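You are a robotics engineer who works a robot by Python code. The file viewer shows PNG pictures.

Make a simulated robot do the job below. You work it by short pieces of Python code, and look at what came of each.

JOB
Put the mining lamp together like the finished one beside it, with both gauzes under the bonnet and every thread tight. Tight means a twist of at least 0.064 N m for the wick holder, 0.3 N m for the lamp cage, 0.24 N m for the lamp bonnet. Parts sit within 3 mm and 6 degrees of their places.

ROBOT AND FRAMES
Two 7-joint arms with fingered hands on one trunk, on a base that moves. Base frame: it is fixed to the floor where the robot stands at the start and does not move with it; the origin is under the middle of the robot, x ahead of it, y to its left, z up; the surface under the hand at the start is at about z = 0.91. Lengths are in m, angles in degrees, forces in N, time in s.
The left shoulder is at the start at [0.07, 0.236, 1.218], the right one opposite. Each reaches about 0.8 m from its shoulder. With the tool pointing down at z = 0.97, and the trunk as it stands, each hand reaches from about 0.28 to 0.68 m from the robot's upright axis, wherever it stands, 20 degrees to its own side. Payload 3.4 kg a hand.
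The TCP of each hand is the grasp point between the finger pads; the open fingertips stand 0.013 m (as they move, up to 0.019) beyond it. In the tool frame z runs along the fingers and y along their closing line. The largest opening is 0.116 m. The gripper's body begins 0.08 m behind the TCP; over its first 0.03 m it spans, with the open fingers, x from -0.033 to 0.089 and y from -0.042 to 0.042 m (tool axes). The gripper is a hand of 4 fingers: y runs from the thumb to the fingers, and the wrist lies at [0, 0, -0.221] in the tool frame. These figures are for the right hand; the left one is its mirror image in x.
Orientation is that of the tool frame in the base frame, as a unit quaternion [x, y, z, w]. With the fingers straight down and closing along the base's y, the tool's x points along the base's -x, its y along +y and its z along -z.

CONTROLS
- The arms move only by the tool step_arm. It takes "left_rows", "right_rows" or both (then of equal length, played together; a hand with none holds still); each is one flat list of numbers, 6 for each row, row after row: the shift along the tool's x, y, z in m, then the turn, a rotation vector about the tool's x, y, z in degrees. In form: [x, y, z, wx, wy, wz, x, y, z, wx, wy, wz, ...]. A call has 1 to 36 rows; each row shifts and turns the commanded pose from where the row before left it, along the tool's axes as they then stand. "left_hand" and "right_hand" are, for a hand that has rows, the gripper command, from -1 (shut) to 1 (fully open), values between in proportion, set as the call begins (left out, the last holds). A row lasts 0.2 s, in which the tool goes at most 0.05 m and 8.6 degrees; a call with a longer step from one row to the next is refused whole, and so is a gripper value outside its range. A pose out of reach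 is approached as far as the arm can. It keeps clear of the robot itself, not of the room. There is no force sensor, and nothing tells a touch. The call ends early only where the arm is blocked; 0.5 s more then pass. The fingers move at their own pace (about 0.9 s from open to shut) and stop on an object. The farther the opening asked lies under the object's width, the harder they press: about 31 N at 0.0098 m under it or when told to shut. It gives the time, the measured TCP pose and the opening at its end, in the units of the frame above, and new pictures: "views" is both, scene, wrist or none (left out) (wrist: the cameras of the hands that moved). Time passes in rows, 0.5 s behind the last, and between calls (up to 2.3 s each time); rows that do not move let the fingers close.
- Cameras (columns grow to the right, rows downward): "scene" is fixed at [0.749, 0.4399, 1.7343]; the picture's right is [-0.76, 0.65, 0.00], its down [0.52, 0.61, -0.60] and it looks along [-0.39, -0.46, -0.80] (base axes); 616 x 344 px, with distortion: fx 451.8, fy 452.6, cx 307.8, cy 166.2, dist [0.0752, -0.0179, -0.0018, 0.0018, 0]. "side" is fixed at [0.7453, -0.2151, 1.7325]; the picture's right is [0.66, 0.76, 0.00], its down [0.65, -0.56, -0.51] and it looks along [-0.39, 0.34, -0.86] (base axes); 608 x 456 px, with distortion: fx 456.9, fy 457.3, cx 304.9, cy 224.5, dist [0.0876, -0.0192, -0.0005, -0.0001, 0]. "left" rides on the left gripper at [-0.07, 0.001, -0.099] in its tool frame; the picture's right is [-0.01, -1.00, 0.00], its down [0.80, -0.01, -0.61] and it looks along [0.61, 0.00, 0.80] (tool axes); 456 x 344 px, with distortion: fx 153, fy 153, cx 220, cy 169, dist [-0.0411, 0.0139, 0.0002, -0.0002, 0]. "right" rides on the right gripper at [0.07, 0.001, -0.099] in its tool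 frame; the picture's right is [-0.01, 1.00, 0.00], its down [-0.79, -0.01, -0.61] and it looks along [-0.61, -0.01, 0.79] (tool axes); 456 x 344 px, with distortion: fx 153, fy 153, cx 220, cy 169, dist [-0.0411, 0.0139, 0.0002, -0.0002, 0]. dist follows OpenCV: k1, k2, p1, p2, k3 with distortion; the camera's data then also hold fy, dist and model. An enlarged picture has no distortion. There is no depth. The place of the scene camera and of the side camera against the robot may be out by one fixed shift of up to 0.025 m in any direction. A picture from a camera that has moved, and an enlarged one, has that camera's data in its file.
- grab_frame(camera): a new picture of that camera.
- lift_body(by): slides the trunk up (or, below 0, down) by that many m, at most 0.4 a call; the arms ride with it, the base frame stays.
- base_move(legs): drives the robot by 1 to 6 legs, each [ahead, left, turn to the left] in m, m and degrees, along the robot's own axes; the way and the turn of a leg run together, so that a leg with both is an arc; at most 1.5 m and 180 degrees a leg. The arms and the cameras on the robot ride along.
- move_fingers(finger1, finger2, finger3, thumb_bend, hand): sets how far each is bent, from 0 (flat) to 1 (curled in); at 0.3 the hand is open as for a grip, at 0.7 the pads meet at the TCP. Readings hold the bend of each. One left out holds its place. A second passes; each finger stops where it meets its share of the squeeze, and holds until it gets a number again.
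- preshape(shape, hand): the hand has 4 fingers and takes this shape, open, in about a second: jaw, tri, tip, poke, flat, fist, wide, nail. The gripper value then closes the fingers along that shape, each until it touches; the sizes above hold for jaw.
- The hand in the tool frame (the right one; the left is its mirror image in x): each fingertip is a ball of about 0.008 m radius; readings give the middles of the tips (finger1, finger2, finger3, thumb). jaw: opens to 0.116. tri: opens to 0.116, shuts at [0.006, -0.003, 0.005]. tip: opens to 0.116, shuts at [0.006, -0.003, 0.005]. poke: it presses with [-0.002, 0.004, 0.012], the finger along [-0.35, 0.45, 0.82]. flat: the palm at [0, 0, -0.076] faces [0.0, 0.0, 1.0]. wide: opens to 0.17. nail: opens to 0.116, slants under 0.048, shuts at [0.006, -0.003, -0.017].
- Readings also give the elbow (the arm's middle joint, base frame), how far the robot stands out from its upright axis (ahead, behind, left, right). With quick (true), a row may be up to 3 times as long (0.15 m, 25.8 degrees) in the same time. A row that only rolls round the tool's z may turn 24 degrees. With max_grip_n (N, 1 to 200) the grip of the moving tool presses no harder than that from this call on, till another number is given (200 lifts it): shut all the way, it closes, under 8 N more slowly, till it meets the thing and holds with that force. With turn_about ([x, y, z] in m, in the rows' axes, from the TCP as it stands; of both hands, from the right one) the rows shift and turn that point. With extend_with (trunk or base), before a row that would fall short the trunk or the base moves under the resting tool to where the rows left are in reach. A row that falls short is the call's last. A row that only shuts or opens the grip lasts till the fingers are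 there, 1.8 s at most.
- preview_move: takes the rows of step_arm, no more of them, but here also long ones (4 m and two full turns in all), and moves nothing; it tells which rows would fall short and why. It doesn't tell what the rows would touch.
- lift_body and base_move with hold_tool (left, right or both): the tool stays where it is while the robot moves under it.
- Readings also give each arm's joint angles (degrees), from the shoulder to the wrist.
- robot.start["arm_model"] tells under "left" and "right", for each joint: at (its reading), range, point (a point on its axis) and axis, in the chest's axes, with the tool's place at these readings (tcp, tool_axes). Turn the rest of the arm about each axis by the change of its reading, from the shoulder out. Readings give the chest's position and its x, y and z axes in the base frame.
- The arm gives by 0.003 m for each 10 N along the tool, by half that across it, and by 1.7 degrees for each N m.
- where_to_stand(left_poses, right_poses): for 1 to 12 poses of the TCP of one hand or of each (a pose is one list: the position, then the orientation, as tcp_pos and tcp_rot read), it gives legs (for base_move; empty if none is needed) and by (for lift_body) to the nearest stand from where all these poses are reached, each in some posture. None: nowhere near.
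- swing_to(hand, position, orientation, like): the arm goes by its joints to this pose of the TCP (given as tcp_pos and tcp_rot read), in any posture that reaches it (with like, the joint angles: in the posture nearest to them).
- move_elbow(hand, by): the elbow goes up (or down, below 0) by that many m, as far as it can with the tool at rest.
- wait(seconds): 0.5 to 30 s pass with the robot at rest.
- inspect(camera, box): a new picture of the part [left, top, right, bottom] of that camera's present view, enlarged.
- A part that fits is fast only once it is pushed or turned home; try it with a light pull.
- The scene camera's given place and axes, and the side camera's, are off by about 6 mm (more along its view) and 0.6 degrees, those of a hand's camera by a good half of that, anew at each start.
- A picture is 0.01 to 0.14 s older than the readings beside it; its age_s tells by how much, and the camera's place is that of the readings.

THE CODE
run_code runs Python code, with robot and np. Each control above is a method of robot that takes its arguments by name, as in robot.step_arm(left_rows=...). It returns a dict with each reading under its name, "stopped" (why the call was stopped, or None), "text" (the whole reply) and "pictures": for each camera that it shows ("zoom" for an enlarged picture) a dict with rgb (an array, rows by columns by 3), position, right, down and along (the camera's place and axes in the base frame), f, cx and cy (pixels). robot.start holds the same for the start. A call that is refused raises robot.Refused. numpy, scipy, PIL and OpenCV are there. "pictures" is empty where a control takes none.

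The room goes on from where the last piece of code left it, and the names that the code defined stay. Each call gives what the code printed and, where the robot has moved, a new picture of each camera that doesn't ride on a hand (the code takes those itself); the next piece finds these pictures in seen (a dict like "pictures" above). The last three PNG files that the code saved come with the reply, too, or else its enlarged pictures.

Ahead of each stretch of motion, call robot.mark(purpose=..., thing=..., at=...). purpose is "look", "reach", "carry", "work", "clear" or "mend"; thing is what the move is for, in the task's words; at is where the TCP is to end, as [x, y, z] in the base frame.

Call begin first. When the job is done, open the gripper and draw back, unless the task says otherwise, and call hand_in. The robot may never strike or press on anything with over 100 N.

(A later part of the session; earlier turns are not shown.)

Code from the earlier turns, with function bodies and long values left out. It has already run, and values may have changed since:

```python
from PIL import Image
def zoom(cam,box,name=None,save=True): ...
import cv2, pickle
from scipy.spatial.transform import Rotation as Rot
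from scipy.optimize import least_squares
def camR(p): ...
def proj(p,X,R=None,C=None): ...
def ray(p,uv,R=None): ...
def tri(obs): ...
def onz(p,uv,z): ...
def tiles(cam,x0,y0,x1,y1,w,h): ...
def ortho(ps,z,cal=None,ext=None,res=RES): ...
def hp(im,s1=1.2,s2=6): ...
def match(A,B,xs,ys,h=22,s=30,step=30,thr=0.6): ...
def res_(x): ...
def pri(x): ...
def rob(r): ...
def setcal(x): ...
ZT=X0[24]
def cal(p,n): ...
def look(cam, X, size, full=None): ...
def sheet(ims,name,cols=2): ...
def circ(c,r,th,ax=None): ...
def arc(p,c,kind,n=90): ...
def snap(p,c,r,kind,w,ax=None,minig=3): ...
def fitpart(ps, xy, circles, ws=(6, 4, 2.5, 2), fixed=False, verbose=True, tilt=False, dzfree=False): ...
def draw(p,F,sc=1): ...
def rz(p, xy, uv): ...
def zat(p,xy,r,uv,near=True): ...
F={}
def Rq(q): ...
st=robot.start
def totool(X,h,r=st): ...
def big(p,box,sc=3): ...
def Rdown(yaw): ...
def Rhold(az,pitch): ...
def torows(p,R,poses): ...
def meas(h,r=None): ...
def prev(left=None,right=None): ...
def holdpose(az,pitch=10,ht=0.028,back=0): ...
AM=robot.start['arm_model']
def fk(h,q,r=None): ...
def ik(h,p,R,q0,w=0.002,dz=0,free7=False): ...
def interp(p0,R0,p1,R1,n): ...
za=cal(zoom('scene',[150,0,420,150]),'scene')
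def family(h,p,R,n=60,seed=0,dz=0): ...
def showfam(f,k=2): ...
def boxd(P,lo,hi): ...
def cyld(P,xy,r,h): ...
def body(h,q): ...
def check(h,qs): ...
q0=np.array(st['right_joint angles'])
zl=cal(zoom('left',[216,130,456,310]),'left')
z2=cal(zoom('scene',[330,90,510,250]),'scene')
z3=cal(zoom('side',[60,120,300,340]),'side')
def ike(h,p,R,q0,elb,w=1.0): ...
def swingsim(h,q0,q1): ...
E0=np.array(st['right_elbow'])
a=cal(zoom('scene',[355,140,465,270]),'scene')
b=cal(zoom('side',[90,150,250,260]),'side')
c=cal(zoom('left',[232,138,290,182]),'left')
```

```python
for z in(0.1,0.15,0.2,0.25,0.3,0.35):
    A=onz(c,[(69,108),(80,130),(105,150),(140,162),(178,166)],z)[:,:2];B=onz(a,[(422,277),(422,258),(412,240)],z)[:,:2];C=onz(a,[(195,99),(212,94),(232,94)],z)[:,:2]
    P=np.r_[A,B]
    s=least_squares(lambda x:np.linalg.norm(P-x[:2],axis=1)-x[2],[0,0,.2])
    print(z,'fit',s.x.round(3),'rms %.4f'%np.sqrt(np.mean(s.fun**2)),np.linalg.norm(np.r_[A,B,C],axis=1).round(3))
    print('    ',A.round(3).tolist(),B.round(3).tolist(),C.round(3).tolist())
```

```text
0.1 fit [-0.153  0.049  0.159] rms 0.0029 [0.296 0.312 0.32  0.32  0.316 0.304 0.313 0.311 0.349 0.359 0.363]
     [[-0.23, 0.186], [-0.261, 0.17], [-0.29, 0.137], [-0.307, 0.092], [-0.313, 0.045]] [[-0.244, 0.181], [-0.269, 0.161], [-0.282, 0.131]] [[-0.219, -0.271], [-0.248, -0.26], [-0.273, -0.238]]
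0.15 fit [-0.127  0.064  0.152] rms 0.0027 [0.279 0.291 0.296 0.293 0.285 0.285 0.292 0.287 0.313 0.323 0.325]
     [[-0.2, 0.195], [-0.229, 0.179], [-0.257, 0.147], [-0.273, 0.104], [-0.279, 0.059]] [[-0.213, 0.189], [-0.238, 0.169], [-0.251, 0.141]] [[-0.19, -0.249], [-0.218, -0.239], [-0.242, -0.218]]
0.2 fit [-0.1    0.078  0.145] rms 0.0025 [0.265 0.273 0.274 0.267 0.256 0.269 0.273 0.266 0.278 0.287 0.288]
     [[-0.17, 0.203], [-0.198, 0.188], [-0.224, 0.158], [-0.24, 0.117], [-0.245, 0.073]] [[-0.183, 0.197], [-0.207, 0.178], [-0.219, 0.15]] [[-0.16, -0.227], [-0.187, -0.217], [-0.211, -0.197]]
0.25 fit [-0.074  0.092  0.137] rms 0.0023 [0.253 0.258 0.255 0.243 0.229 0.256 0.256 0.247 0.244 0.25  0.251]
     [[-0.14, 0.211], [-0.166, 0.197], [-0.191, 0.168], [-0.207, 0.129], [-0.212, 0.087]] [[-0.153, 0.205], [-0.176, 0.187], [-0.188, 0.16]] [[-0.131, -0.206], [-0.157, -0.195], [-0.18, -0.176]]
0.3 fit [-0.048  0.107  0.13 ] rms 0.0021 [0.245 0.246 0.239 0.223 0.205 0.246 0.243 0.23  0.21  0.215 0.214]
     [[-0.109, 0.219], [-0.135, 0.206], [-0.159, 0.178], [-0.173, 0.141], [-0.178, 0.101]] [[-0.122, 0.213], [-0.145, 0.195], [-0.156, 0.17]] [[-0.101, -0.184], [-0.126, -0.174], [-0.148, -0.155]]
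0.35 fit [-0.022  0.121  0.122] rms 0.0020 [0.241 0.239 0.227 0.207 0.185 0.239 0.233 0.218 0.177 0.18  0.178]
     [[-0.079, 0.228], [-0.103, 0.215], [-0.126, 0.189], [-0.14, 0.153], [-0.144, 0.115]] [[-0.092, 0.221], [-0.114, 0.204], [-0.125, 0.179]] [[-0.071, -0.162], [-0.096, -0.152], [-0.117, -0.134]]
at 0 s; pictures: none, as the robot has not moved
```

```python
def stance(dx,dy,hd,dz):
    Rz=Rot.from_euler('z',hd,degrees=True).as_matrix();b=np.array([-0.0011,0.0064,0])
    r=dict(st);r['chest position']=b+[dx,dy,dz]+Rz@(np.array(st['chest position'])-b);r['chest axes']=(Rz@np.array(st['chest axes']).T).T
    return r
def Rtilt(az,tilt,yaw=None):
    # tool down, fingers leaning toward azimuth az by tilt
    a=np.radians(az)
    return Rot.from_rotvec(np.array([np.sin(a),-np.cos(a),0])*np.radians(tilt)).as_matrix()@Rdown(az if yaw is None else yaw)
LP=[('wick',[0.611,0.059,0.925],Rdown(0)),('ring',[0.636,0.154,0.925],Rdown(0)),('steel',[0.637,-0.087,0.975],Rtilt(-35,22)),('glass',[0.403,0.193,0.95],Rdown(0)),('cu',[0.318,0.313,0.96],Rdown(0)),('cage',[0.444,0.304,1.0],Rdown(0)),('bonnet',[0.5345,0.135,0.99],Rdown(0)),('v0',[0.421,0.092,0.985],Rdown(0)),('v2',[0.421,0.092,1.14],Rdown(0)),('v3',[0.421,0.092,1.23],Rdown(0))]
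for sn in[(0,0.07,-12,0.06),(0,0.07,-15,0.09),(0,0.06,-20,0.12)]:
    LAST=stance(*sn);print(sn)
    for nm,p,R in LP:
        q,e=ik('left',np.array(p),R,[90,30,-90,90,-80,80,-30],w=0.01)
        print('  ',nm,q.round(0),round(e,2),'elbow',fk('left',q)[2][3].round(3),{k:v for k,v in check('left',[q]).items() if k in('fin',)})
    print('   start posture',check('right',[q0]),fk('right',q0)[2][3],fk('right',q0)[0])
    for az in(50,65):
        q,e=ik('right',*holdpose(az),[0,5,-30,100,50,-40,40],w=0.01)
        print('   hold',az,q.round(0),round(e,2),fk('right',q)[2][3].round(3),check('right',[q]))
LAST=st
```

```text
(0, 0.07, -12, 0.06)
   wick [ 80.  10. -99.  43. -89.  75. -44.] 0.06 elbow [0.385 0.249 1.225] {'fin': 0.131}
   ring [ 80.  23. -99.  48. -89.  74. -52.] 0.04 elbow [0.387 0.311 1.228] {'fin': 0.057}
   steel [  83.   -4. -100.   38.  -95.   58.  -67.] 0.09 elbow [0.371 0.186 1.24 ] {'fin': 0.204}
   glass [  82.   61. -103.  125. -105.   76.  -12.] 0.02 elbow [0.317 0.474 1.251] {'fin': 0.151}
   cu [  76.   97. -102.  144. -110.   74.  -28.] 0.9 elbow [0.17  0.556 1.274] {'fin': 0.175}
   cage [ 86.  80. -97. 122. -96.  81. -36.] 0.02 elbow [0.245 0.53  1.27 ] {'fin': 0.06}
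   bonnet [ 88.  40. -99.  90. -92.  80. -27.] 0.0 elbow [0.373 0.388 1.266] {'fin': 0.102}
   v0 [  87.   40. -100.  113.  -97.   80.   -4.] 0.02 elbow [0.373 0.388 1.262] {'fin': 0.163}
   v2 [103.  40. -89. 112. -77.  95.  -5.] 0.01 elbow [0.367 0.39  1.331] {'fin': 0.205}
   v3 [112.  37. -84. 105. -68. 104.  -7.] 0.01 elbow [0.36  0.379 1.369] {'fin': 0.211}
   start posture {'mw': 0.042, 'counter': 0.306, 'side': 0.332, 'fin': 0.384, 'bonnet': 0.243, 'steel': 0.228, 'vessel': 0.286, 'cage': 0.407} [ 0.269  -0.2798  1.3313] [ 0.5197 -0.1564  1.2329]
   hold 50 [ -9.   9. -34. 106.  65. -30.  26.] 0.02 [-0.003 -0.197  1.005] {'mw': 0.063, 'counter': 0.006, 'side': 0.086, 'fin': 0.27, 'bonnet': 0.055, 'steel': 0.173, 'vessel': 0.013, 'cage': 0.127}
   hold 65 [ -2.   5. -27.  98.  77. -51.  14.] 0.02 [ 0.033 -0.191  1.004] {'mw': 0.069, 'counter': 0.006, 'side': 0.09, 'fin': 0.253, 'bonnet': 0.038, 'steel': 0.166, 'vessel': 0.013, 'cage': 0.143}
(0, 0.07, -15, 0.09)
   wick [  77.   15. -100.   46.  -90.   72.  -43.] 0.05 elbow [0.394 0.252 1.242] {'fin': 0.127}
   ring [  77.   27. -100.   50.  -89.   71.  -51.] 0.04 elbow [0.395 0.312 1.246] {'fin': 0.056}
   steel [  81.    2. -102.   43.  -98.   55.  -64.] 0.06 elbow [0.384 0.191 1.258] {'fin': 0.196}
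   glass [  78.   64. -105.  125. -109.   72.  -11.] 0.03 elbow [0.324 0.47  1.272] {'fin': 0.151}
   cu [  71.  100. -106.  144. -117.   68.  -26.] 0.37 elbow [0.179 0.55  1.308] {'fin': 0.18}
   cage [  82.   85.  -99.  123. -100.   77.  -36.] 0.03 elbow [0.25  0.526 1.297] {'fin': 0.06}
   bonnet [  85.   44. -100.   92.  -94.   76.  -26.] 0.01 elbow [0.381 0.388 1.285] {'fin': 0.102}
   v0 [  84.   43. -102.  114. -101.   77.   -2.] 0.02 elbow [0.381 0.385 1.279] {'fin': 0.161}
   v2 [100.  45. -91. 117. -81.  92.  -3.] 0.02 elbow [0.377 0.393 1.345] {'fin': 0.205}
   v3 [109.  43. -85. 111. -70. 101.  -4.] 0.01 elbow [0.372 0.385 1.383] {'fin': 0.211}
   start posture {'mw': 0.063, 'counter': 0.336, 'side': 0.361, 'fin': 0.417, 'bonnet': 0.284, 'steel': 0.261, 'vessel': 0.322, 'cage': 0.444} [ 0.25   -0.2934  1.3613] [ 0.5068 -0.1833  1.2629]
   hold 50 [ -8.   4. -33.  98.  72. -32.  13.] 0.03 [-0.009 -0.175  1.034] {'mw': 0.084, 'counter': 0.007, 'side': 0.121, 'fin': 0.27, 'bonnet': 0.055, 'steel': 0.173, 'vessel': 0.013, 'cage': 0.127}
   hold 65 [ -1.   1. -27.  89.  79. -53.   6.] 0.03 [ 0.031 -0.173  1.035] {'mw': 0.084, 'counter': 0.006, 'side': 0.123, 'fin': 0.253, 'bonnet': 0.038, 'steel': 0.166, 'vessel': 0.013, 'cage': 0.144}
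(0, 0.06, -20, 0.12)
   wick [  74.   25. -101.   54.  -91.   67.  -39.] 0.03 elbow [0.411 0.257 1.264] {'fin': 0.119}
   ring [  74.   37. -100.   56.  -90.   66.  -49.] 0.02 elbow [0.406 0.313 1.269] {'fin': 0.054}
   steel [  79.   13. -103.   54. -102.   52.  -57.] 0.03 elbow [0.409 0.2   1.28 ] {'fin': 0.179}
   glass [  74.   72. -107.  126. -115.   67.  -10.] 0.03 elbow [0.329 0.459 1.3  ] {'fin': 0.151}
   cu [  66.  107. -111.  143. -124.   59.  -26.] 0.05 elbow [0.187 0.529 1.351] {'fin': 0.183}
   cage [  78.   93. -101.  124. -103.   70.  -37.] 0.03 elbow [0.25  0.512 1.33 ] {'fin': 0.06}
   bonnet [  82.   53. -102.   97.  -97.   72.  -25.] 0.01 elbow [0.388 0.385 1.307] {'fin': 0.102}
   v0 [  80.   52. -104.  118. -106.   74.   -1.] 0.02 elbow [0.388 0.381 1.298] {'fin': 0.161}
   v2 [ 96.  56. -92. 124. -85.  90.  -2.] 0.02 elbow [0.384 0.394 1.357] {'fin': 0.207}
   v3 [106.  54. -86. 120. -73. 100.  -2.] 0.02 elbow [0.382 0.388 1.391] {'fin': 0.211}
   start posture {'mw': 0.081, 'counter': 0.366, 'side': 0.387, 'fin': 0.478, 'bonnet': 0.345, 'steel': 0.304, 'vessel': 0.373, 'cage': 0.503} [ 0.2168 -0.3239  1.3913] [ 0.4822 -0.2366  1.2929]
   hold 50 [ -7.  -4. -33.  86.  76. -36.   1.] 0.04 [-0.011 -0.15   1.066] {'mw': 0.086, 'counter': 0.007, 'side': 0.162, 'fin': 0.271, 'bonnet': 0.055, 'steel': 0.173, 'vessel': 0.013, 'cage': 0.127}
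   hold 65 [  3.  -6. -28.  77.  79. -55.  -3.] 0.04 [ 0.034 -0.159  1.069] {'mw': 0.083, 'counter': 0.007, 'side': 0.158, 'fin': 0.253, 'bonnet': 0.038, 'steel': 0.166, 'vessel': 0.013, 'cage': 0.144}
at 0 s; pictures: none, as the robot has not moved
```

```python
LAST=stance(0,0.065,-12,0.08)
for az in(50,60,70):
  for back,up in((0.07,0.05),(0.05,0.10)):
    p1,R=holdpose(az,back=back);p1=p1+[0,0,up]
    for like in([-5,5,-30,110,65,-45,25],[-5,5,-30,110,-115,45,-155],[15,20,-55,110,35,-30,70]):
        q1,e=ik('right',p1,R,like,w=0.01)
        s_,c_=swingsim('right',q0,q1)
        print(az,back,up,q1.round(0),round(e,2),fk('right',q1)[2][3].round(3),s_,{k:c_[k] for k in('mw','counter','bonnet','steel','vessel')})
ql0=np.array(st['left_joint angles'])
print(fk('left',ql0)[0])
for p in([0.60,0.07,1.05],[0.56,0.1,1.12]):
  for yaw in(0,-40,-80):
    q1,e=ik('left',np.array(p),Rdown(yaw),[85,20,-99,60,-89,80,-40],w=0.01)
    print(p,yaw,q1.round(0),round(e,2),*swingsim('left',ql0,q1))
print(np.array([fk('left',ql0+(q1-ql0)*s)[0] for s in np.linspace(0,1,9)]))
LAST=st
```

```text
50 0.07 0.05 [-22.  11. -24. 121.  66. -39.  24.] 0.01 [-0.063 -0.207  1.038] dev 0.228 sink 0.000 {'mw': -0.011, 'counter': 0.056, 'bonnet': 0.052, 'steel': 0.092, 'vessel': 0.004}
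50 0.07 0.05 [ -22.   11.  -24.  121. -114.   39. -156.] 0.01 [-0.063 -0.207  1.038] dev 0.075 sink 0.000 {'mw': -0.011, 'counter': 0.028, 'bonnet': 0.007, 'steel': 0.078, 'vessel': -0.011}
50 0.07 0.05 [  4.  41. -54. 121.  43.  -9.  74.] 0.01 [ 0.018 -0.346  1.079] dev 0.148 sink 0.000 {'mw': -0.058, 'counter': 0.056, 'bonnet': 0.078, 'steel': 0.14, 'vessel': 0.025}
50 0.05 0.1 [-19.   6. -25. 127.  53. -46.  37.] 0.01 [-0.045 -0.182  1.031] dev 0.236 sink 0.000 {'mw': -0.001, 'counter': 0.106, 'bonnet': 0.05, 'steel': 0.131, 'vessel': 0.055}
50 0.05 0.1 [ -19.    6.  -25.  127. -127.   46. -143.] 0.01 [-0.045 -0.182  1.031] dev 0.075 sink -0.022 {'mw': -0.001, 'counter': 0.057, 'bonnet': 0.001, 'steel': 0.087, 'vessel': -0.011}
50 0.05 0.1 [  2.  34. -46. 127.  40. -22.  75.] 0.01 [ 0.021 -0.32   1.061] dev 0.164 sink 0.000 {'mw': -0.058, 'counter': 0.106, 'bonnet': 0.081, 'steel': 0.161, 'vessel': 0.063}
60 0.07 0.05 [-13.  14. -21. 115.  77. -50.  20.] 0.01 [-0.023 -0.227  1.031] dev 0.233 sink 0.000 {'mw': -0.015, 'counter': 0.056, 'bonnet': 0.06, 'steel': 0.059, 'vessel': 0.003}
60 0.07 0.05 [ -13.   14.  -21.  115. -103.   50. -160.] 0.01 [-0.023 -0.227  1.031] dev 0.061 sink 0.000 {'mw': -0.015, 'counter': 0.038, 'bonnet': 0.024, 'steel': 0.086, 'vessel': -0.008}
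60 0.07 0.05 [ -4.  29. -34. 115.  86. -34.  24.] 0.06 [ 0.003 -0.3    1.051] dev 0.201 sink 0.000 {'mw': -0.046, 'counter': 0.057, 'bonnet': 0.07, 'steel': 0.074, 'vessel': 0.006}
60 0.05 0.1 [ -8.  12. -24. 121.  68. -52.  33.] 0.01 [-0.002 -0.222  1.028] dev 0.235 sink 0.000 {'mw': -0.011, 'counter': 0.106, 'bonnet': 0.049, 'steel': 0.107, 'vessel': 0.05}
60 0.05 0.1 [  -8.   12.  -24.  121. -112.   52. -147.] 0.01 [-0.002 -0.222  1.028] dev 0.063 sink -0.008 {'mw': -0.011, 'counter': 0.066, 'bonnet': 0.024, 'steel': 0.092, 'vessel': -0.002}
60 0.05 0.1 [ 12.  38. -48. 121.  76. -24.  48.] 0.06 [ 0.053 -0.342  1.078] dev 0.184 sink 0.000 {'mw': -0.058, 'counter': 0.107, 'bonnet': 0.07, 'steel': 0.13, 'vessel': 0.06}
70 0.07 0.05 [ -3.  13. -20. 106.  85. -62.  16.] 0.01 [ 0.021 -0.236  1.029] dev 0.240 sink -0.005 {'mw': -0.015, 'counter': 0.056, 'bonnet': 0.063, 'steel': 0.03, 'vessel': 0.007}
70 0.07 0.05 [  -3.   13.  -20.  106.  -95.   62. -164.] 0.01 [ 0.021 -0.235  1.029] dev 0.050 sink 0.000 {'mw': -0.015, 'counter': 0.047, 'bonnet': 0.04, 'steel': 0.096, 'vessel': 0.011}
70 0.07 0.05 [  1.  22. -28. 107.  92. -53.  16.] 0.05 [ 0.03  -0.276  1.041] dev 0.221 sink -0.004 {'mw': -0.034, 'counter': 0.057, 'bonnet': 0.069, 'steel': 0.035, 'vessel': 0.009}
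70 0.05 0.1 [  1.  13. -23. 113.  80. -61.  27.] 0.01 [ 0.039 -0.236  1.03 ] dev 0.245 sink 0.000 {'mw': -0.014, 'counter': 0.106, 'bonnet': 0.051, 'steel': 0.085, 'vessel': 0.045}
70 0.05 0.1 [   1.   13.  -23.  113. -100.   61. -153.] 0.01 [ 0.039 -0.236  1.03 ] dev 0.049 sink 0.000 {'mw': -0.014, 'counter': 0.077, 'bonnet': 0.044, 'steel': 0.104, 'vessel': 0.012}
70 0.05 0.1 [  8.  25. -33. 113.  89. -48.  29.] 0.04 [ 0.055 -0.292  1.05 ] dev 0.220 sink 0.000 {'mw': -0.041, 'counter': 0.107, 'bonnet': 0.059, 'steel': 0.089, 'vessel': 0.046}
[0.5013 0.3538 1.296 ]
[0.6, 0.07, 1.05] 0 [ 90.  20. -96.  61. -87.  85. -38.] 0.0 dev 0.212 sink -0.043 {'mw': 0.471, 'counter': 0.05, 'side': 0.428, 'fin': -0.051, 'bonnet': -0.011, 'steel': 0.069, 'vessel': 0.108, 'cage': 0.017}
[0.6, 0.07, 1.05] -40 [ 90.  20. -96.  61. -87.  85. -78.] 0.01 dev 0.212 sink -0.043 {'mw': 0.464, 'counter': 0.047, 'side': 0.424, 'fin': -0.05, 'bonnet': -0.011, 'steel': 0.087, 'vessel': 0.079, 'cage': 0.046}
[0.6, 0.07, 1.05] -80 [  90.   20.  -96.   61.  -87.   85. -117.] 0.03 dev 0.212 sink -0.043 {'mw': 0.466, 'counter': 0.047, 'side': 0.429, 'fin': -0.05, 'bonnet': -0.011, 'steel': 0.122, 'vessel': 0.063, 'cage': 0.042}
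[0.56, 0.1, 1.12] 0 [ 98.  32. -94.  80. -84.  92. -30.] 0.01 dev 0.172 sink -0.037 {'mw': 0.464, 'counter': 0.126, 'side': 0.453, 'fin': -0.018, 'bonnet': 0.031, 'steel': 0.148, 'vessel': 0.14, 'cage': 0.043}
[0.56, 0.1, 1.12] -40 [ 97.  32. -93.  80. -84.  92. -70.] 0.01 dev 0.172 sink -0.037 {'mw': 0.461, 'counter': 0.124, 'side': 0.45, 'fin': -0.018, 'bonnet': 0.034, 'steel': 0.167, 'vessel': 0.127, 'cage': 0.052}
[0.56, 0.1, 1.12] -80 [  96.   32.  -92.   80.  -85.   93. -110.] 0.02 dev 0.173 sink -0.037 {'mw': 0.465, 'counter': 0.124, 'side': 0.46, 'fin': -0.018, 'bonnet': 0.04, 'steel': 0.181, 'vessel': 0.121, 'cage': 0.072}
[[0.5013 0.3538 1.296 ]
 [0.4941 0.4308 1.2727]
 [0.4895 0.4631 1.2202]
 [0.4974 0.4463 1.1598]
 [0.515  0.3888 1.1119]
 [0.5332 0.3075 1.087 ]
 [0.545  0.2224 1.0839]
 [0.5513 0.1501 1.0961]
 [0.5599 0.0999 1.12  ]]
at 0 s; pictures: none, as the robot has not moved
```

```python
def search_right(sn):
    global LAST
    LAST=stance(*sn);res=[]
    for az in(55,65,75):
      for back,up in((0.07,0.08),(0.10,0.10),(0.07,0.15)):
        p1,R=holdpose(az,back=back);p1=p1+[0,0,up]
        for like in([-15,-15,-12,115,-110,65,-170],[-10,-5,-15,115,-110,60,-165],[-15,-15,-12,115,70,-65,10]):
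            q1,e=ik('right',p1,R,like,w=0.01)
            if e>0.2: continue
            s_,c_=swingsim('right',q0,q1)
            res.append((min(c_.values()),az,back,up,q1.round(0),fk('right',q1)[2][3].round(3),s_,{k:c_[k] for k in('mw','counter','bonnet','steel','vessel')}))
    res.sort(key=lambda r:-r[0]);print(sn)
    for r in res[:6]: print('  ',*r)
search_right((0,0.065,-12,0.08));search_right((0,0.09,-15,0.08))
LAST=stance(0,0.065,-12,0.08)
for p in([0.50,0.15,1.22],[0.46,0.2,1.26],[0.52,0.12,1.2],[0.45,0.15,1.22]):
  for like in([100,40,-99,90,-80,90,-30],[120,50,-120,90,-60,80,-30]):
    q1,e=ik('left',np.array(p),Rdown(0),like,w=0.01)
    s_,c_=swingsim('left',ql0,q1)
    print(p,q1.round(0),round(e,2),s_,{k:c_[k] for k in('fin','bonnet','cage')})
LAST=st
```

```text
(0, 0.065, -12, 0.08)
   0.014 55 0.07 0.15 [ -20.  -13.  -14.  134. -129.   74. -150.] [-0.029 -0.098  1.041] dev 0.076 sink -0.019 {'mw': 0.014, 'counter': 0.12, 'bonnet': 0.03, 'steel': 0.123, 'vessel': 0.052}
   0.014 55 0.07 0.15 [-20. -13. -14. 134.  51. -74.  30.] [-0.029 -0.099  1.041] dev 0.289 sink 0.000 {'mw': 0.014, 'counter': 0.123, 'bonnet': 0.082, 'steel': 0.153, 'vessel': 0.104}
   0.012 55 0.07 0.08 [ -24.  -11.  -11.  124. -121.   67. -163.] [-0.047 -0.108  1.042] dev 0.101 sink 0.000 {'mw': 0.012, 'counter': 0.086, 'bonnet': 0.017, 'steel': 0.112, 'vessel': 0.024}
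   0.012 55 0.07 0.08 [-24. -11. -11. 124.  59. -67.  17.] [-0.048 -0.108  1.042] dev 0.286 sink 0.000 {'mw': 0.012, 'counter': 0.086, 'bonnet': 0.048, 'steel': 0.091, 'vessel': 0.029}
   0.012 65 0.07 0.15 [  -8.   -8.  -10.  126. -117.   81. -149.] [ 0.019 -0.137  1.027] dev 0.061 sink 0.000 {'mw': 0.012, 'counter': 0.123, 'bonnet': 0.056, 'steel': 0.132, 'vessel': 0.067}
   0.012 65 0.07 0.15 [ -8.  -8. -10. 126.  63. -81.  31.] [ 0.019 -0.137  1.027] dev 0.294 sink 0.000 {'mw': 0.012, 'counter': 0.123, 'bonnet': 0.08, 'steel': 0.133, 'vessel': 0.103}
(0, 0.09, -15, 0.08)
   0.019 55 0.07 0.15 [ -16.  -11.  -12.  132. -125.   76. -149.] [-0.024 -0.086  1.034] dev 0.073 sink -0.011 {'mw': 0.019, 'counter': 0.126, 'bonnet': 0.039, 'steel': 0.129, 'vessel': 0.058}
   0.019 55 0.07 0.15 [-16. -11. -12. 132.  55. -76.  31.] [-0.024 -0.086  1.034] dev 0.292 sink 0.000 {'mw': 0.019, 'counter': 0.131, 'bonnet': 0.084, 'steel': 0.149, 'vessel': 0.104}
   0.016 55 0.07 0.08 [ -20.   -9.  -10.  122. -118.   70. -162.] [-0.044 -0.093  1.036] dev 0.096 sink 0.000 {'mw': 0.016, 'counter': 0.086, 'bonnet': 0.026, 'steel': 0.117, 'vessel': 0.025}
   0.016 55 0.07 0.08 [-20.  -9. -10. 122.  62. -70.  18.] [-0.044 -0.093  1.036] dev 0.286 sink 0.000 {'mw': 0.016, 'counter': 0.086, 'bonnet': 0.053, 'steel': 0.086, 'vessel': 0.029}
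   0.016 65 0.07 0.15 [  -5.   -6.   -9.  123. -114.   82. -149.] [ 0.021 -0.126  1.026] dev 0.059 sink 0.000 {'mw': 0.016, 'counter': 0.131, 'bonnet': 0.063, 'steel': 0.138, 'vessel': 0.07}
   0.016 65 0.07 0.15 [ -5.  -6.  -9. 123.  66. -82.  31.] [ 0.021 -0.126  1.026] dev 0.296 sink 0.000 {'mw': 0.016, 'counter': 0.131, 'bonnet': 0.082, 'steel': 0.13, 'vessel': 0.103}
[0.5, 0.15, 1.22] [112.  45. -93.  96. -73. 101. -25.] 0.0 dev 0.118 sink -0.048 {'fin': 0.036, 'bonnet': 0.13, 'cage': 0.121}
[0.5, 0.15, 1.22] [ 130.   41. -116.   96.  -61.   89.  -30.] 0.0 dev 0.112 sink -0.045 {'fin': 0.031, 'bonnet': 0.108, 'cage': 0.114}
[0.46, 0.2, 1.26] [117.  55. -89. 105. -68. 107. -24.] 0.01 dev 0.099 sink -0.051 {'fin': 0.09, 'bonnet': 0.175, 'cage': 0.161}
[0.46, 0.2, 1.26] [ 137.   52. -114.  105.  -60.   97.  -29.] 0.01 dev 0.096 sink -0.052 {'fin': 0.082, 'bonnet': 0.171, 'cage': 0.151}
[0.52, 0.12, 1.2] [109.  38. -94.  90. -75.  98. -26.] 0.0 dev 0.132 sink -0.048 {'fin': 0.01, 'bonnet': 0.097, 'cage': 0.1}
[0.52, 0.12, 1.2] [ 125.   34. -116.   90.  -61.   86.  -30.] 0.0 dev 0.123 sink -0.043 {'fin': 0.005, 'bonnet': 0.076, 'cage': 0.096}
[0.45, 0.15, 1.22] [113.  49. -91. 108. -70. 100. -17.] 0.01 dev 0.106 sink -0.034 {'fin': 0.059, 'bonnet': 0.144, 'cage': 0.133}
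[0.45, 0.15, 1.22] [ 133.   46. -115.  108.  -60.   89.  -22.] 0.01 dev 0.099 sink -0.028 {'fin': 0.057, 'bonnet': 0.127, 'cage': 0.131}
at 0 s; pictures: none, as the robot has not moved
```

```python
S1=stance(0,0.07,0,0.08);S2=stance(0,0.07,-12,0.08)
LAST=S2
for az in(60,65,70):
  for back,up in((0.07,0.15),(0.07,0.18)):
    p1,R=holdpose(az,back=back);p1=p1+[0,0,up]
    for like in([-5,0,-15,120,-110,75,-150],[0,8,-22,120,-110,68,-150]):
        LAST=S2;q1,e=ik('right',p1,R,like,w=0.01);el=fk('right',q1)[2][3].round(3)
        qh,eh=ik('right',*holdpose(az),q1,w=0.01);elh=fk('right',qh)[2][3].round(3);ch=check('right',[q1,qh])
        LAST=S1;s_,c_=swingsim('right',q0,q1)
        print(az,back,up,q1.round(0),el,s_,{k:c_[k] for k in('mw','counter','bonnet','steel','vessel')},'| hold',qh.round(0),elh,ch['mw'])
for p in([0.53,0.13,1.24],[0.50,0.13,1.24],[0.48,0.16,1.26]):
    LAST=S2;q1,e=ik('left',np.array(p),Rdown(160),[110,45,-99,90,-75,95,120],w=0.01)
    LAST=S1;s_,c_=swingsim('left',ql0,q1)
    print(p,q1.round(0),round(e,2),fk('left',q1)[0],s_,{k:c_[k] for k in('fin','bonnet','cage')})
LAST=st
```

```text
60 0.07 0.15 [ -12.   -1.  -13.  130. -118.   71. -144.] [-0.005 -0.158  1.025] dev 0.066 sink -0.015 {'mw': 0.076, 'counter': 0.098, 'bonnet': 0.026, 'steel': 0.153, 'vessel': 0.051} | hold [  -9.   -3.  -21.   97. -109.   52. -172.] [ 0.009 -0.147  1.025] 0.088
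60 0.07 0.15 [ -10.    7.  -17.  130. -115.   64. -141.] [-0.003 -0.196  1.025] dev 0.071 sink -0.023 {'mw': 0.062, 'counter': 0.1, 'bonnet': 0.023, 'steel': 0.146, 'vessel': 0.04} | hold [  -9.   -2.  -22.   97. -108.   51. -172.] [ 0.01  -0.152  1.025] 0.064
60 0.07 0.18 [  -9.   -2.  -14.  133. -120.   73. -138.] [ 0.01  -0.158  1.024] dev 0.073 sink -0.033 {'mw': 0.077, 'counter': 0.098, 'bonnet': 0.036, 'steel': 0.158, 'vessel': 0.066} | hold [  -9.   -3.  -21.   97. -109.   53. -172.] [ 0.009 -0.147  1.025] 0.088
60 0.07 0.18 [  -6.    6.  -16.  133. -117.   67. -134.] [ 0.013 -0.195  1.024] dev 0.079 sink -0.039 {'mw': 0.065, 'counter': 0.099, 'bonnet': 0.034, 'steel': 0.152, 'vessel': 0.057} | hold [  -9.   -3.  -21.   97. -109.   52. -172.] [ 0.01  -0.15   1.025] 0.065
65 0.07 0.15 [  -6.    0.  -12.  126. -112.   74. -146.] [ 0.018 -0.171  1.024] dev 0.059 sink -0.005 {'mw': 0.076, 'counter': 0.098, 'bonnet': 0.036, 'steel': 0.156, 'vessel': 0.057} | hold [  -4.    1.  -23.   94. -104.   54. -172.] [ 0.029 -0.171  1.024] 0.086
65 0.07 0.15 [  -4.    8.  -16.  126. -109.   67. -143.] [ 0.02  -0.209  1.026] dev 0.063 sink -0.014 {'mw': 0.058, 'counter': 0.1, 'bonnet': 0.033, 'steel': 0.15, 'vessel': 0.047} | hold [  -4.    1.  -24.   94. -103.   54. -172.] [ 0.029 -0.173  1.024] 0.051
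65 0.07 0.18 [  -3.   -0.  -12.  129. -114.   77. -140.] [ 0.033 -0.172  1.024] dev 0.065 sink -0.023 {'mw': 0.077, 'counter': 0.098, 'bonnet': 0.046, 'steel': 0.162, 'vessel': 0.074} | hold [  -4.    1.  -23.   94. -104.   54. -172.] [ 0.029 -0.17   1.024] 0.085
65 0.07 0.18 [  -1.    8.  -15.  129. -110.   70. -137.] [ 0.035 -0.21   1.026] dev 0.070 sink -0.029 {'mw': 0.06, 'counter': 0.1, 'bonnet': 0.043, 'steel': 0.156, 'vessel': 0.065} | hold [  -4.    1.  -24.   94. -103.   54. -172.] [ 0.029 -0.172  1.024] 0.05
70 0.07 0.15 [  -1.    1.  -11.  121. -107.   78. -147.] [ 0.041 -0.182  1.024] dev 0.052 sink 0.000 {'mw': 0.075, 'counter': 0.098, 'bonnet': 0.038, 'steel': 0.159, 'vessel': 0.062} | hold [   3.    7.  -29.   91.  -96.   54. -172.] [ 0.052 -0.201  1.027] 0.059
70 0.07 0.15 [   1.    9.  -15.  121. -103.   71. -145.] [ 0.042 -0.218  1.028] dev 0.056 sink -0.006 {'mw': 0.056, 'counter': 0.1, 'bonnet': 0.028, 'steel': 0.153, 'vessel': 0.053} | hold [   3.    8.  -30.   91.  -95.   53. -172.] [ 0.054 -0.206  1.027] 0.042
70 0.07 0.18 [   2.    1.  -11.  124. -108.   80. -141.] [ 0.056 -0.183  1.026] dev 0.057 sink -0.014 {'mw': 0.076, 'counter': 0.098, 'bonnet': 0.05, 'steel': 0.165, 'vessel': 0.081} | hold [   2.    7.  -29.   91.  -96.   54. -172.] [ 0.052 -0.201  1.027] 0.059
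70 0.07 0.18 [   4.    9.  -15.  124. -104.   73. -139.] [ 0.056 -0.22   1.03 ] dev 0.062 sink -0.021 {'mw': 0.057, 'counter': 0.101, 'bonnet': 0.038, 'steel': 0.159, 'vessel': 0.073} | hold [   3.    8.  -30.   91.  -95.   53. -172.] [ 0.054 -0.205  1.027] 0.04
[0.53, 0.13, 1.24] [115.  36. -97.  83. -71. 100. 130.] 0.01 [0.5072 0.2393 1.24  ] dev 0.123 sink -0.071 {'fin': 0.037, 'bonnet': 0.163, 'cage': 0.141}
[0.5, 0.13, 1.24] [116.  39. -96.  92. -69. 100. 136.] 0.01 [0.4779 0.233  1.24  ] dev 0.111 sink -0.059 {'fin': 0.058, 'bonnet': 0.169, 'cage': 0.145}
[0.48, 0.16, 1.26] [120.  45. -95.  97. -67. 103. 136.] 0.01 [0.4522 0.2582 1.26  ] dev 0.097 sink -0.061 {'fin': 0.081, 'bonnet': 0.196, 'cage': 0.167}
at 0 s; pictures: none, as the robot has not moved
```

```python
res=[]
for p in([0.50,0.13,1.20],[0.47,0.13,1.21],[0.50,0.10,1.21],[0.52,0.08,1.20],[0.48,0.15,1.19],[0.50,0.13,1.18],[0.45,0.17,1.2]):
  for like in([110,45,-99,90,-75,95,120],[130,45,-120,90,-60,85,120],[100,45,-85,90,-80,100,120]):
    LAST=S2;q1,e=ik('left',np.array(p),Rdown(160),like,w=0.01)
    LAST=S1;s_,c_=swingsim('left',ql0,q1)
    print(p,q1.round(0),round(e,2),fk('left',q1)[0].round(3),s_,{k:c_[k] for k in('fin','bonnet','cage')})
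LAST=st
```

```text
[0.5, 0.13, 1.2] [113.  41. -98.  96. -72.  96. 137.] 0.01 [0.478 0.233 1.2  ] dev 0.124 sink -0.040 {'fin': 0.058, 'bonnet': 0.13, 'cage': 0.12}
[0.5, 0.13, 1.2] [ 130.   36. -120.   96.  -59.   84.  131.] 0.0 [0.478 0.233 1.2  ] dev 0.115 sink -0.034 {'fin': 0.05, 'bonnet': 0.13, 'cage': 0.116}
[0.5, 0.13, 1.2] [103.  41. -85.  96. -79. 102. 138.] 0.01 [0.478 0.233 1.2  ] dev 0.128 sink -0.044 {'fin': 0.062, 'bonnet': 0.13, 'cage': 0.123}
[0.47, 0.13, 1.21] [115.  43. -97. 102. -70.  96. 141.] 0.01 [0.449 0.227 1.21 ] dev 0.112 sink -0.035 {'fin': 0.077, 'bonnet': 0.145, 'cage': 0.132}
[0.47, 0.13, 1.21] [ 133.   38. -119.  102.  -58.   84.  136.] 0.01 [0.449 0.227 1.21 ] dev 0.103 sink -0.028 {'fin': 0.067, 'bonnet': 0.14, 'cage': 0.133}
[0.47, 0.13, 1.21] [105.  43. -84. 102. -76. 103. 143.] 0.01 [0.449 0.227 1.21 ] dev 0.117 sink -0.040 {'fin': 0.083, 'bonnet': 0.145, 'cage': 0.132}
[0.5, 0.1, 1.21] [113.  35. -97.  91. -71.  96. 138.] 0.01 [0.484 0.204 1.21 ] dev 0.122 sink -0.048 {'fin': 0.047, 'bonnet': 0.139, 'cage': 0.12}
[0.5, 0.1, 1.21] [ 129.   31. -118.   91.  -57.   85.  133.] 0.0 [0.484 0.204 1.21 ] dev 0.113 sink -0.040 {'fin': 0.043, 'bonnet': 0.118, 'cage': 0.121}
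[0.5, 0.1, 1.21] [104.  35. -85.  91. -78. 103. 140.] 0.01 [0.484 0.204 1.21 ] dev 0.128 sink -0.053 {'fin': 0.05, 'bonnet': 0.137, 'cage': 0.121}
[0.52, 0.08, 1.2] [111.  29. -98.  84. -72.  95. 136.] 0.01 [0.508 0.188 1.2  ] dev 0.135 sink -0.053 {'fin': 0.029, 'bonnet': 0.127, 'cage': 0.107}
[0.52, 0.08, 1.2] [ 125.   25. -118.   84.  -57.   84.  131.] 0.01 [0.508 0.188 1.2  ] dev 0.125 sink -0.046 {'fin': 0.029, 'bonnet': 0.099, 'cage': 0.107}
[0.52, 0.08, 1.2] [103.  30. -86.  84. -80. 101. 138.] 0.01 [0.508 0.188 1.2  ] dev 0.141 sink -0.058 {'fin': 0.03, 'bonnet': 0.123, 'cage': 0.108}
[0.48, 0.15, 1.19] [113.  46. -98. 104. -72.  95. 139.] 0.01 [0.454 0.248 1.19 ] dev 0.121 sink -0.029 {'fin': 0.08, 'bonnet': 0.127, 'cage': 0.121}
[0.48, 0.15, 1.19] [ 132.   42. -121.  104.  -61.   83.  134.] 0.01 [0.454 0.248 1.19 ] dev 0.112 sink -0.022 {'fin': 0.067, 'bonnet': 0.127, 'cage': 0.117}
[0.48, 0.15, 1.19] [102.  47. -85. 104. -78. 101. 140.] 0.01 [0.454 0.248 1.19 ] dev 0.126 sink -0.032 {'fin': 0.086, 'bonnet': 0.127, 'cage': 0.125}
[0.5, 0.13, 1.18] [111.  41. -99.  97. -74.  93. 137.] 0.01 [0.478 0.233 1.18 ] dev 0.129 sink -0.032 {'fin': 0.06, 'bonnet': 0.11, 'cage': 0.106}
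[0.5, 0.13, 1.18] [ 128.   36. -121.   97.  -61.   82.  132.] 0.01 [0.478 0.233 1.18 ] dev 0.120 sink -0.025 {'fin': 0.051, 'bonnet': 0.11, 'cage': 0.103}
[0.5, 0.13, 1.18] [101.  42. -86.  97. -80. 100. 139.] 0.01 [0.478 0.233 1.18 ] dev 0.135 sink -0.036 {'fin': 0.064, 'bonnet': 0.11, 'cage': 0.11}
[0.45, 0.17, 1.2] [116.  52. -97. 112. -71.  97. 141.] 0.01 [0.421 0.262 1.2  ] dev 0.112 sink -0.024 {'fin': 0.108, 'bonnet': 0.151, 'cage': 0.137}
[0.45, 0.17, 1.2] [ 136.   48. -121.  112.  -61.   85.  136.] 0.01 [0.421 0.262 1.2  ] dev 0.105 sink -0.018 {'fin': 0.09, 'bonnet': 0.151, 'cage': 0.134}
[0.45, 0.17, 1.2] [104.  53. -84. 112. -75. 103. 143.] 0.01 [0.421 0.262 1.2  ] dev 0.116 sink -0.027 {'fin': 0.115, 'bonnet': 0.151, 'cage': 0.141}
at 0 s; pictures: none, as the robot has not moved
```

```python
LOG=[]
def upd(r,show=True,hands=('left','right')):
    global LAST
    LAST=r;LOG.append({k:v for k,v in r.items() if k!='pictures'})
    if show:
        print('t',r['time'],'stopped:',r['stopped'])
        for h in hands:
            p,R=meas(h,r)
            print(h,p,'yaw %.1f'%np.degrees(np.arctan2(-R[1,0],-R[0,0])),'z-axis',R[:,2].round(3),'w',r.get(h+'_gripper_width'),'q',r[h+'_joint angles'],'elb',r[h+'_elbow'])
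    return r
def quat(R): return [float(v) for v in Rot.from_matrix(R).as_quat()]
def fl(v): return [round(float(a),5) for a in v]
robot.mark(purpose='reach',thing='wick holder',at=[0.454,0.248,1.19])
r=upd(robot.lift_body(by=0.08),False)
r=upd(robot.base_move(legs=[[0,0.07,0]]),False)
r=upd(robot.preshape(shape='tri',hand='left'))
print(r['text'])
```

```text
t 4.6 stopped: None
left [0.4348 0.4594 1.2949] yaw -0.1 z-axis [-0.002 -0.002 -1.   ] w 0.116 q [-10.0, 132.5, 18.0, 90.6, -48.1, 93.0, -77.5] elb [0.1302, 0.5037, 1.4815]
right [ 0.5577 -0.0388  1.2507] yaw -0.1 z-axis [-0.004 -0.002 -1.   ] w 0.1159 q [98.9, 16.0, -69.0, 59.5, -94.6, 114.5, 134.1] elb [0.3354, -0.2133, 1.3494]
time: 4.6
left_tcp_pos: [0.4348, 0.4594, 1.2949]
left_tcp_rot: [0.001, 1.0, -0.001, -0.001]
left_gripper_width: 0.116
left_shape: tri
left_bend: [0.3, 0.3, 0.3, 0.3]
left_fingertips: [[-0.0198, 0.0665, 0.0049], [0.0188, 0.0661, 0.0055], [0.0192, -0.0653, 0.0049], [-0.0186, -0.0661, 0.0038]]
left_joint angles: [-10.0, 132.5, 18.0, 90.6, -48.1, 93.0, -77.5]
left_elbow: [0.1302, 0.5037, 1.4815]
right_tcp_pos: [0.5577, -0.0388, 1.2507]
right_tcp_rot: [0.001, 1.0, -0.001, -0.002]
right_gripper_width: 0.1159
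right_shape: jaw
right_bend: [0.3, 0.3, 0.3, 0.3]
right_fingertips: [[0.0185, 0.0657, 0.004], [-0.0188, 0.066, 0.0052], [-0.0185, -0.0653, 0.0051], [0.0181, -0.0657, 0.0052]]
right_joint angles: [98.9, 16.0, -69.0, 59.5, -94.6, 114.5, 134.1]
right_elbow: [0.3354, -0.2133, 1.3494]
trunk travel left (down, up): [-0.805, 0.135]
robot x, y, heading: [-0.002, 0.0748, -0.1]
stands out: [0.609, 0.263, 0.505, 0.36]
chest position: [0.0046, 0.0731, 1.2987]
chest axes: [[1.0, -0.0002, -0.0029], [0.0002, 1.0, -0.0012], [0.0029, 0.0012, 1.0]]
at 5 s; pictures: scene, side
```

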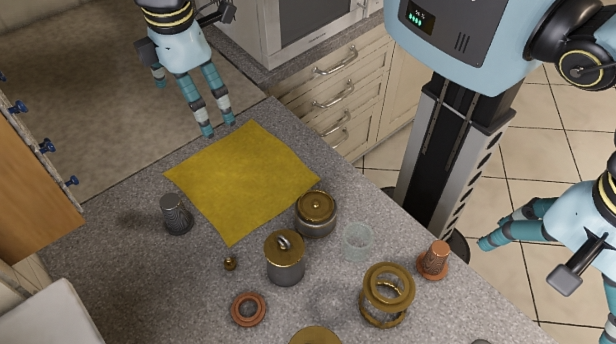

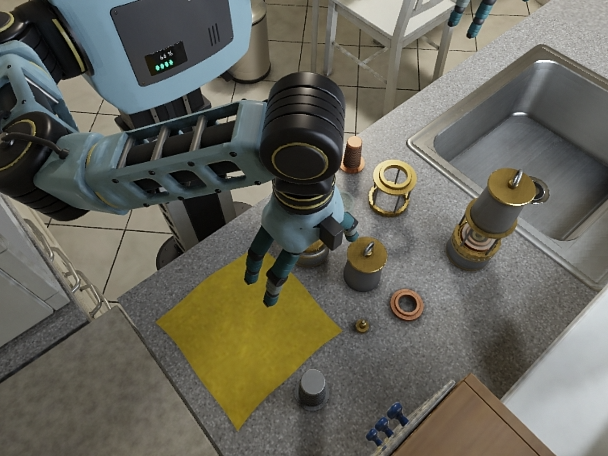

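```python
HV=[]   # hand camera views for calibration
def handview(h):
    full=robot.grab_frame(camera=h)['pictures'][h]
    ts=tiles(h,0,0,456,258,152,115)
    HV.append((h,ts));return full
handview('left');handview('right')
Rl=Rdown(172);pl=np.array([0.454,0.248,1.19])
q1,e=ik('left',pl,Rl,[113,46,-98,104,-72,95,139],w=0.01)
print(q1.round(0),e,swingsim('left',np.array(LAST['left_joint angles']),q1))
robot.mark(purpose='reach',thing='wick holder',at=fl(pl))
r=upd(robot.swing_to(hand='left',position=fl(pl),orientation=quat(Rl),like=fl(q1)))
Image.fromarray(r['pictures']['scene']['rgb'] if r['pictures'] else robot.grab_frame(camera='left')['pictures']['left']['rgb']).save('a.png')
```

```text
[113.  46. -98. 103. -73.  95. 139.] 0.00020669397819841502 ('dev 0.121 sink -0.029', {'mw': 0.532, 'counter': 0.206, 'side': 0.565, 'fin': 0.08, 'bonnet': 0.127, 'steel': 0.334, 'vessel': 0.202, 'cage': 0.12})
t 8.7 stopped: None
left [0.4544 0.2479 1.1896] yaw 172.0 z-axis [ 0.002 -0.002 -1.   ] w 0.116 q [114.9, 46.4, -99.8, 104.3, -71.6, 93.7, 139.0] elb [0.2637, 0.4854, 1.3812]
right [ 0.5586 -0.0405  1.2514] yaw -0.1 z-axis [-0.004 -0.002 -1.   ] w 0.1159 q [99.2, 16.2, -69.7, 59.7, -93.9, 114.2, 134.3] elb [0.3362, -0.2157, 1.3527]
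at 9 s; pictures: scene, side, a.png
```

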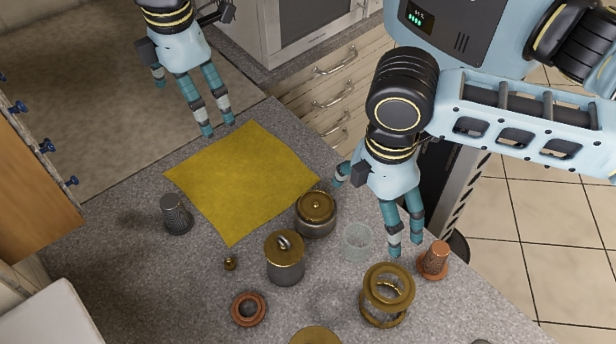

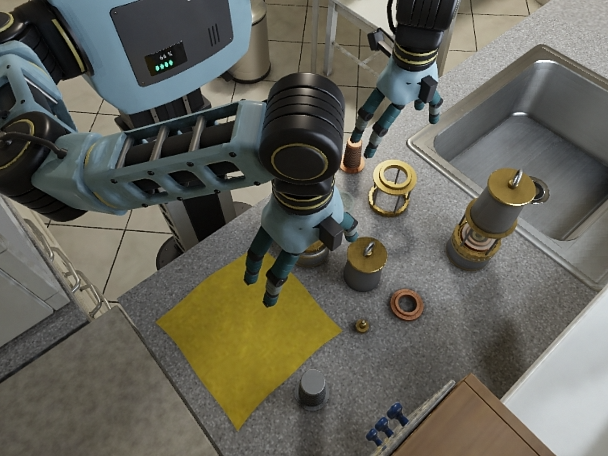

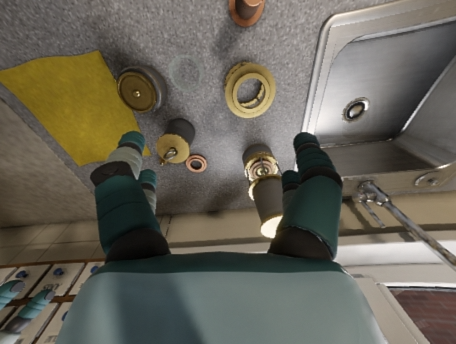

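```python
handview('left')
p,R=meas('left')
B=[look('side',p+R@np.array([0,0,-0.08]),0.17),look('scene',p+R@np.array([0,0,-0.08]),0.17)]
p2,R2=meas('right')
B+=[look('side',p2+R2@np.array([-0.04,0,-0.11]),0.08),look('scene',p2+R2@np.array([-0.04,0,-0.11]),0.08)]
def drawbox(pic,p,R,lo,hi,im=None,col=(255,0,0)):
    im=pic['rgb'].copy() if im is None else im
    C=np.array([[x,y,z] for x in(lo[0],hi[0]) for y in(lo[1],hi[1]) for z in(lo[2],hi[2])])
    uv=proj(pic,p+C@R.T)
    for i in range(8):
        for j in range(i):
            if bin(i^j).count('1')==1: cv2.line(im,tuple(np.round(uv[i]).astype(int).tolist()),tuple(np.round(uv[j]).astype(int).tolist()),col,1,cv2.LINE_AA)
    return im
def drawtips(pic,h,im=None,r=None):
    r=r or LAST
    im=pic['rgb'].copy() if im is None else im
    p,R=meas(h,r)
    for t in r[h+'_fingertips']:
        X=p+R@np.array(t);uv=proj(pic,X)[0];rad=pic['f']*0.008/((X-pic['position'])@pic['along'])
        cv2.circle(im,(int(uv[0]*16),int(uv[1]*16)),int(rad*16),(255,255,0),1,cv2.LINE_AA,4)
    return im
sheet([drawtips(B[0],'left'),drawtips(B[1],'left'),drawbox(B[2],p2,R2,[-0.052,-0.008,-0.122],[-0.035,0.008,-0.09]),drawbox(B[3],p2,R2,[-0.052,-0.008,-0.122],[-0.035,0.008,-0.09])],'a.png')
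```

```text
at 9 s; pictures: a.png
```

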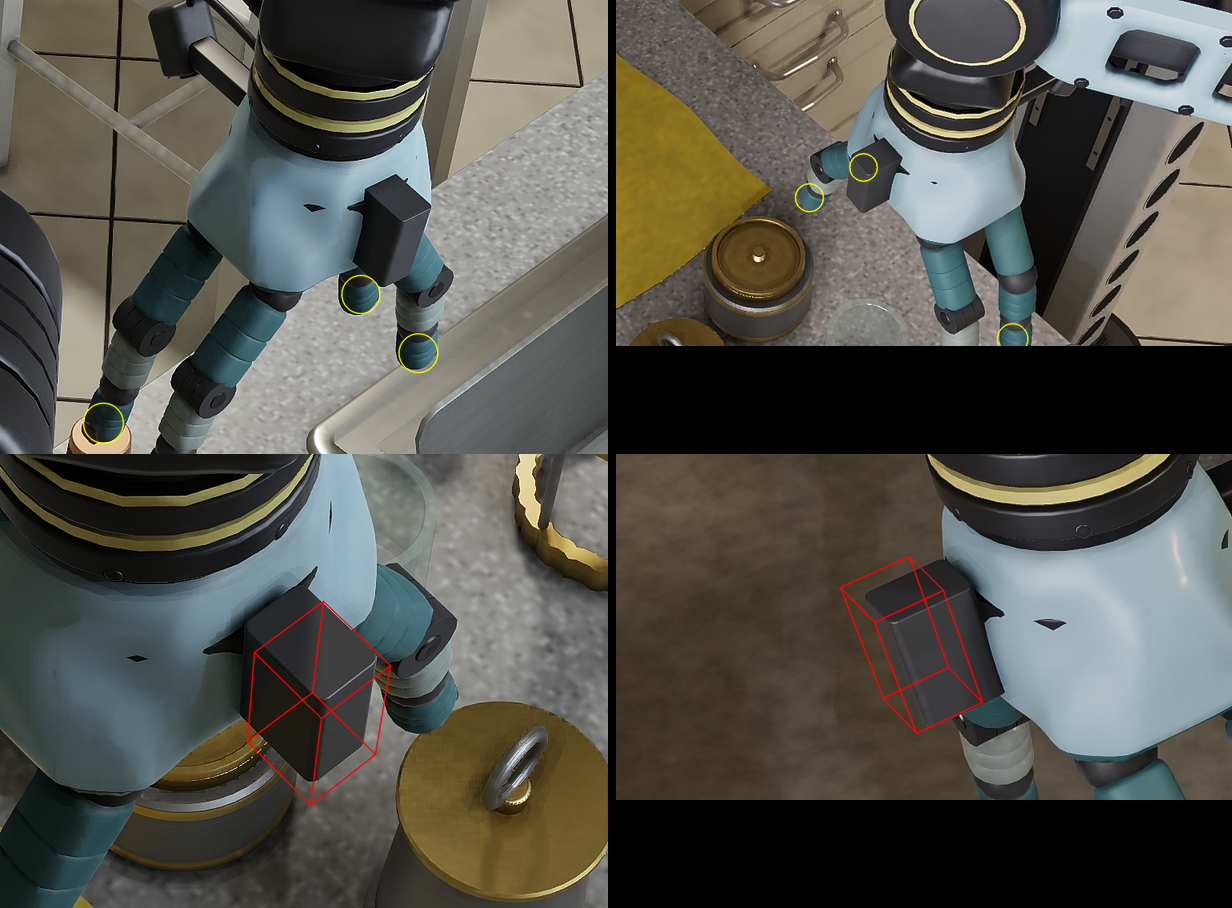

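```python
AZ=60
p1,R1=holdpose(AZ,back=0.07);p1=p1+[0,0,0.18]
b=np.array([-0.001,0.0764,0]);Rz=Rot.from_euler('z',12,degrees=True).as_matrix()
ps=b+Rz@(p1-b);Rs=Rz@R1
q1,e=ik('right',ps,Rs,[-7,3,-15,133,-118,69,-136],w=0.01)
print(ps,q1.round(0),e,swingsim('right',np.array(LAST['right_joint angles']),q1))
robot.mark(purpose='reach',thing='mining lamp vessel',at=fl(ps))
r=upd(robot.swing_to(hand='right',position=fl(ps),orientation=quat(Rs),like=fl(q1)))
print(r['text'])
```

```text
[0.3852 0.1084 1.1384] [  -7.    3.  -15.  133. -118.   69. -136.] 0.00017381858960191445 ('dev 0.075 sink -0.036', {'mw': 0.073, 'counter': 0.099, 'side': 0.116, 'fin': 0.155, 'bonnet': 0.035, 'steel': 0.156, 'vessel': 0.062, 'cage': 0.112})
t 11.5 stopped: stopped (right hand): the arm was blocked; the commanded pose is now the measured one
left [0.4543 0.2486 1.19  ] yaw 172.0 z-axis [ 0.002 -0.004 -1.   ] w 0.116 q [114.9, 46.4, -99.8, 104.2, -71.6, 93.8, 138.9] elb [0.2637, 0.4854, 1.3812]
right [0.5038 0.0917 1.0922] yaw 160.9 z-axis [ 0.227  0.751 -0.62 ] w 0.1159 q [49.7, 35.4, -53.8, 105.3, -102.5, 57.0, -17.2] elb [0.2587, -0.3042, 1.156]
time: 11.5
left_tcp_pos: [0.4543, 0.2486, 1.19]
left_tcp_rot: [0.998, -0.07, 0.001, 0.002]
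left_gripper_width: 0.116
left_shape: tri
left_bend: [0.3, 0.3, 0.3, 0.3]
left_fingertips: [[-0.0198, 0.0665, 0.0049], [0.0188, 0.0661, 0.0055], [0.0192, -0.0653, 0.0049], [-0.0186, -0.0661, 0.0038]]
left_joint angles: [114.9, 46.4, -99.8, 104.2, -71.6, 93.8, 138.9]
left_elbow: [0.2637, 0.4854, 1.3812]
right_tcp_pos: [0.5038, 0.0917, 1.0922]
right_tcp_rot: [0.886, -0.16, 0.05, -0.433]
right_gripper_width: 0.1159
right_shape: jaw
right_bend: [0.3, 0.3, 0.3, 0.3]
right_fingertips: [[0.0185, 0.0657, 0.004], [-0.0188, 0.066, 0.0052], [-0.0185, -0.0653, 0.0051], [0.0181, -0.0657, 0.0052]]
right_joint angles: [49.7, 35.4, -53.8, 105.3, -102.5, 57.0, -17.2]
right_elbow: [0.2587, -0.3042, 1.156]
trunk travel left (down, up): [-0.805, 0.135]
robot x, y, heading: [-0.002, 0.0749, -0.1]
stands out: [0.57, 0.263, 0.485, 0.449]
chest position: [0.0035, 0.074, 1.2975]
chest axes: [[1.0, -0.0002, -0.0034], [0.0002, 1.0, -0.0014], [0.0034, 0.0014, 1.0]]
stopped (right hand): the arm was blocked; the commanded pose is now the measured one
at 11 s; pictures: scene, side
```

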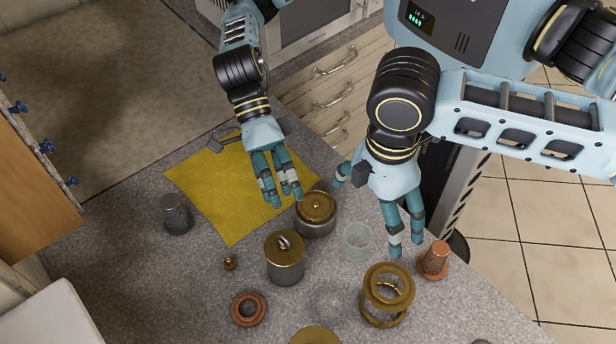

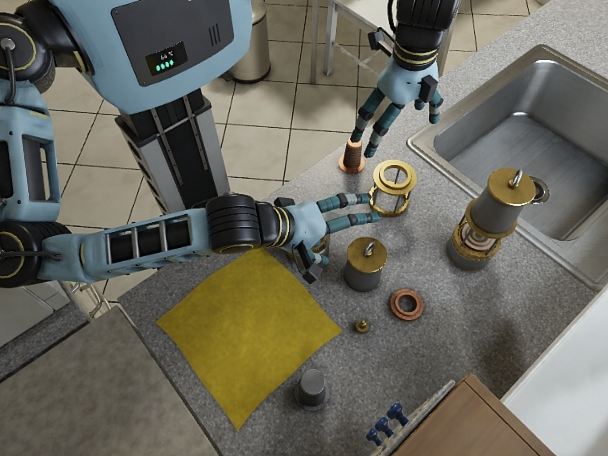

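```python
p,R=meas('right');print(R.round(2));print(np.array([p+R@np.array(t) for t in LAST['right_fingertips']]))
print(check('right',[LAST['right_joint angles']]))
za2=cal(zoom('scene',[150,0,420,150]),'scene');zb2=cal(zoom('side',[0,170,220,335]),'side')
bs=[look('side',[0.5345,0.135,0.98],0.16),look('scene',[0.5345,0.135,0.98],0.16)]
BON=[(1.0001,0.03665,'far'),(ZT,0.037,'near',1)]
f=fitpart(bs,F['bonnet']['xy'],BON,fixed=True);print(F['bonnet']['xy'])
sheet([za['rgb'],za2['rgb'],zb2['rgb'],draw(bs[0],f)],'a.png')
```

```text
[[ 0.94 -0.24  0.23]
 [-0.33 -0.57  0.75]
 [-0.05 -0.78 -0.62]]
[[0.5064 0.0509 1.0374]
 [0.4714 0.0639 1.0382]
 [0.5032 0.1391 1.1411]
 [0.5378 0.1274 1.1395]]
{'mw': -0.021, 'counter': 0.116, 'side': 0.189, 'fin': 0.175, 'bonnet': 0.041, 'steel': 0.151, 'vessel': 0.051, 'cage': 0.177}
xy [0.5346 0.1352] tilt [-0. -0.] dz 0.0000 med px 0.26 n 174 inl 0.96
[0.5345 0.135 ]
at 11 s; pictures: a.png
```

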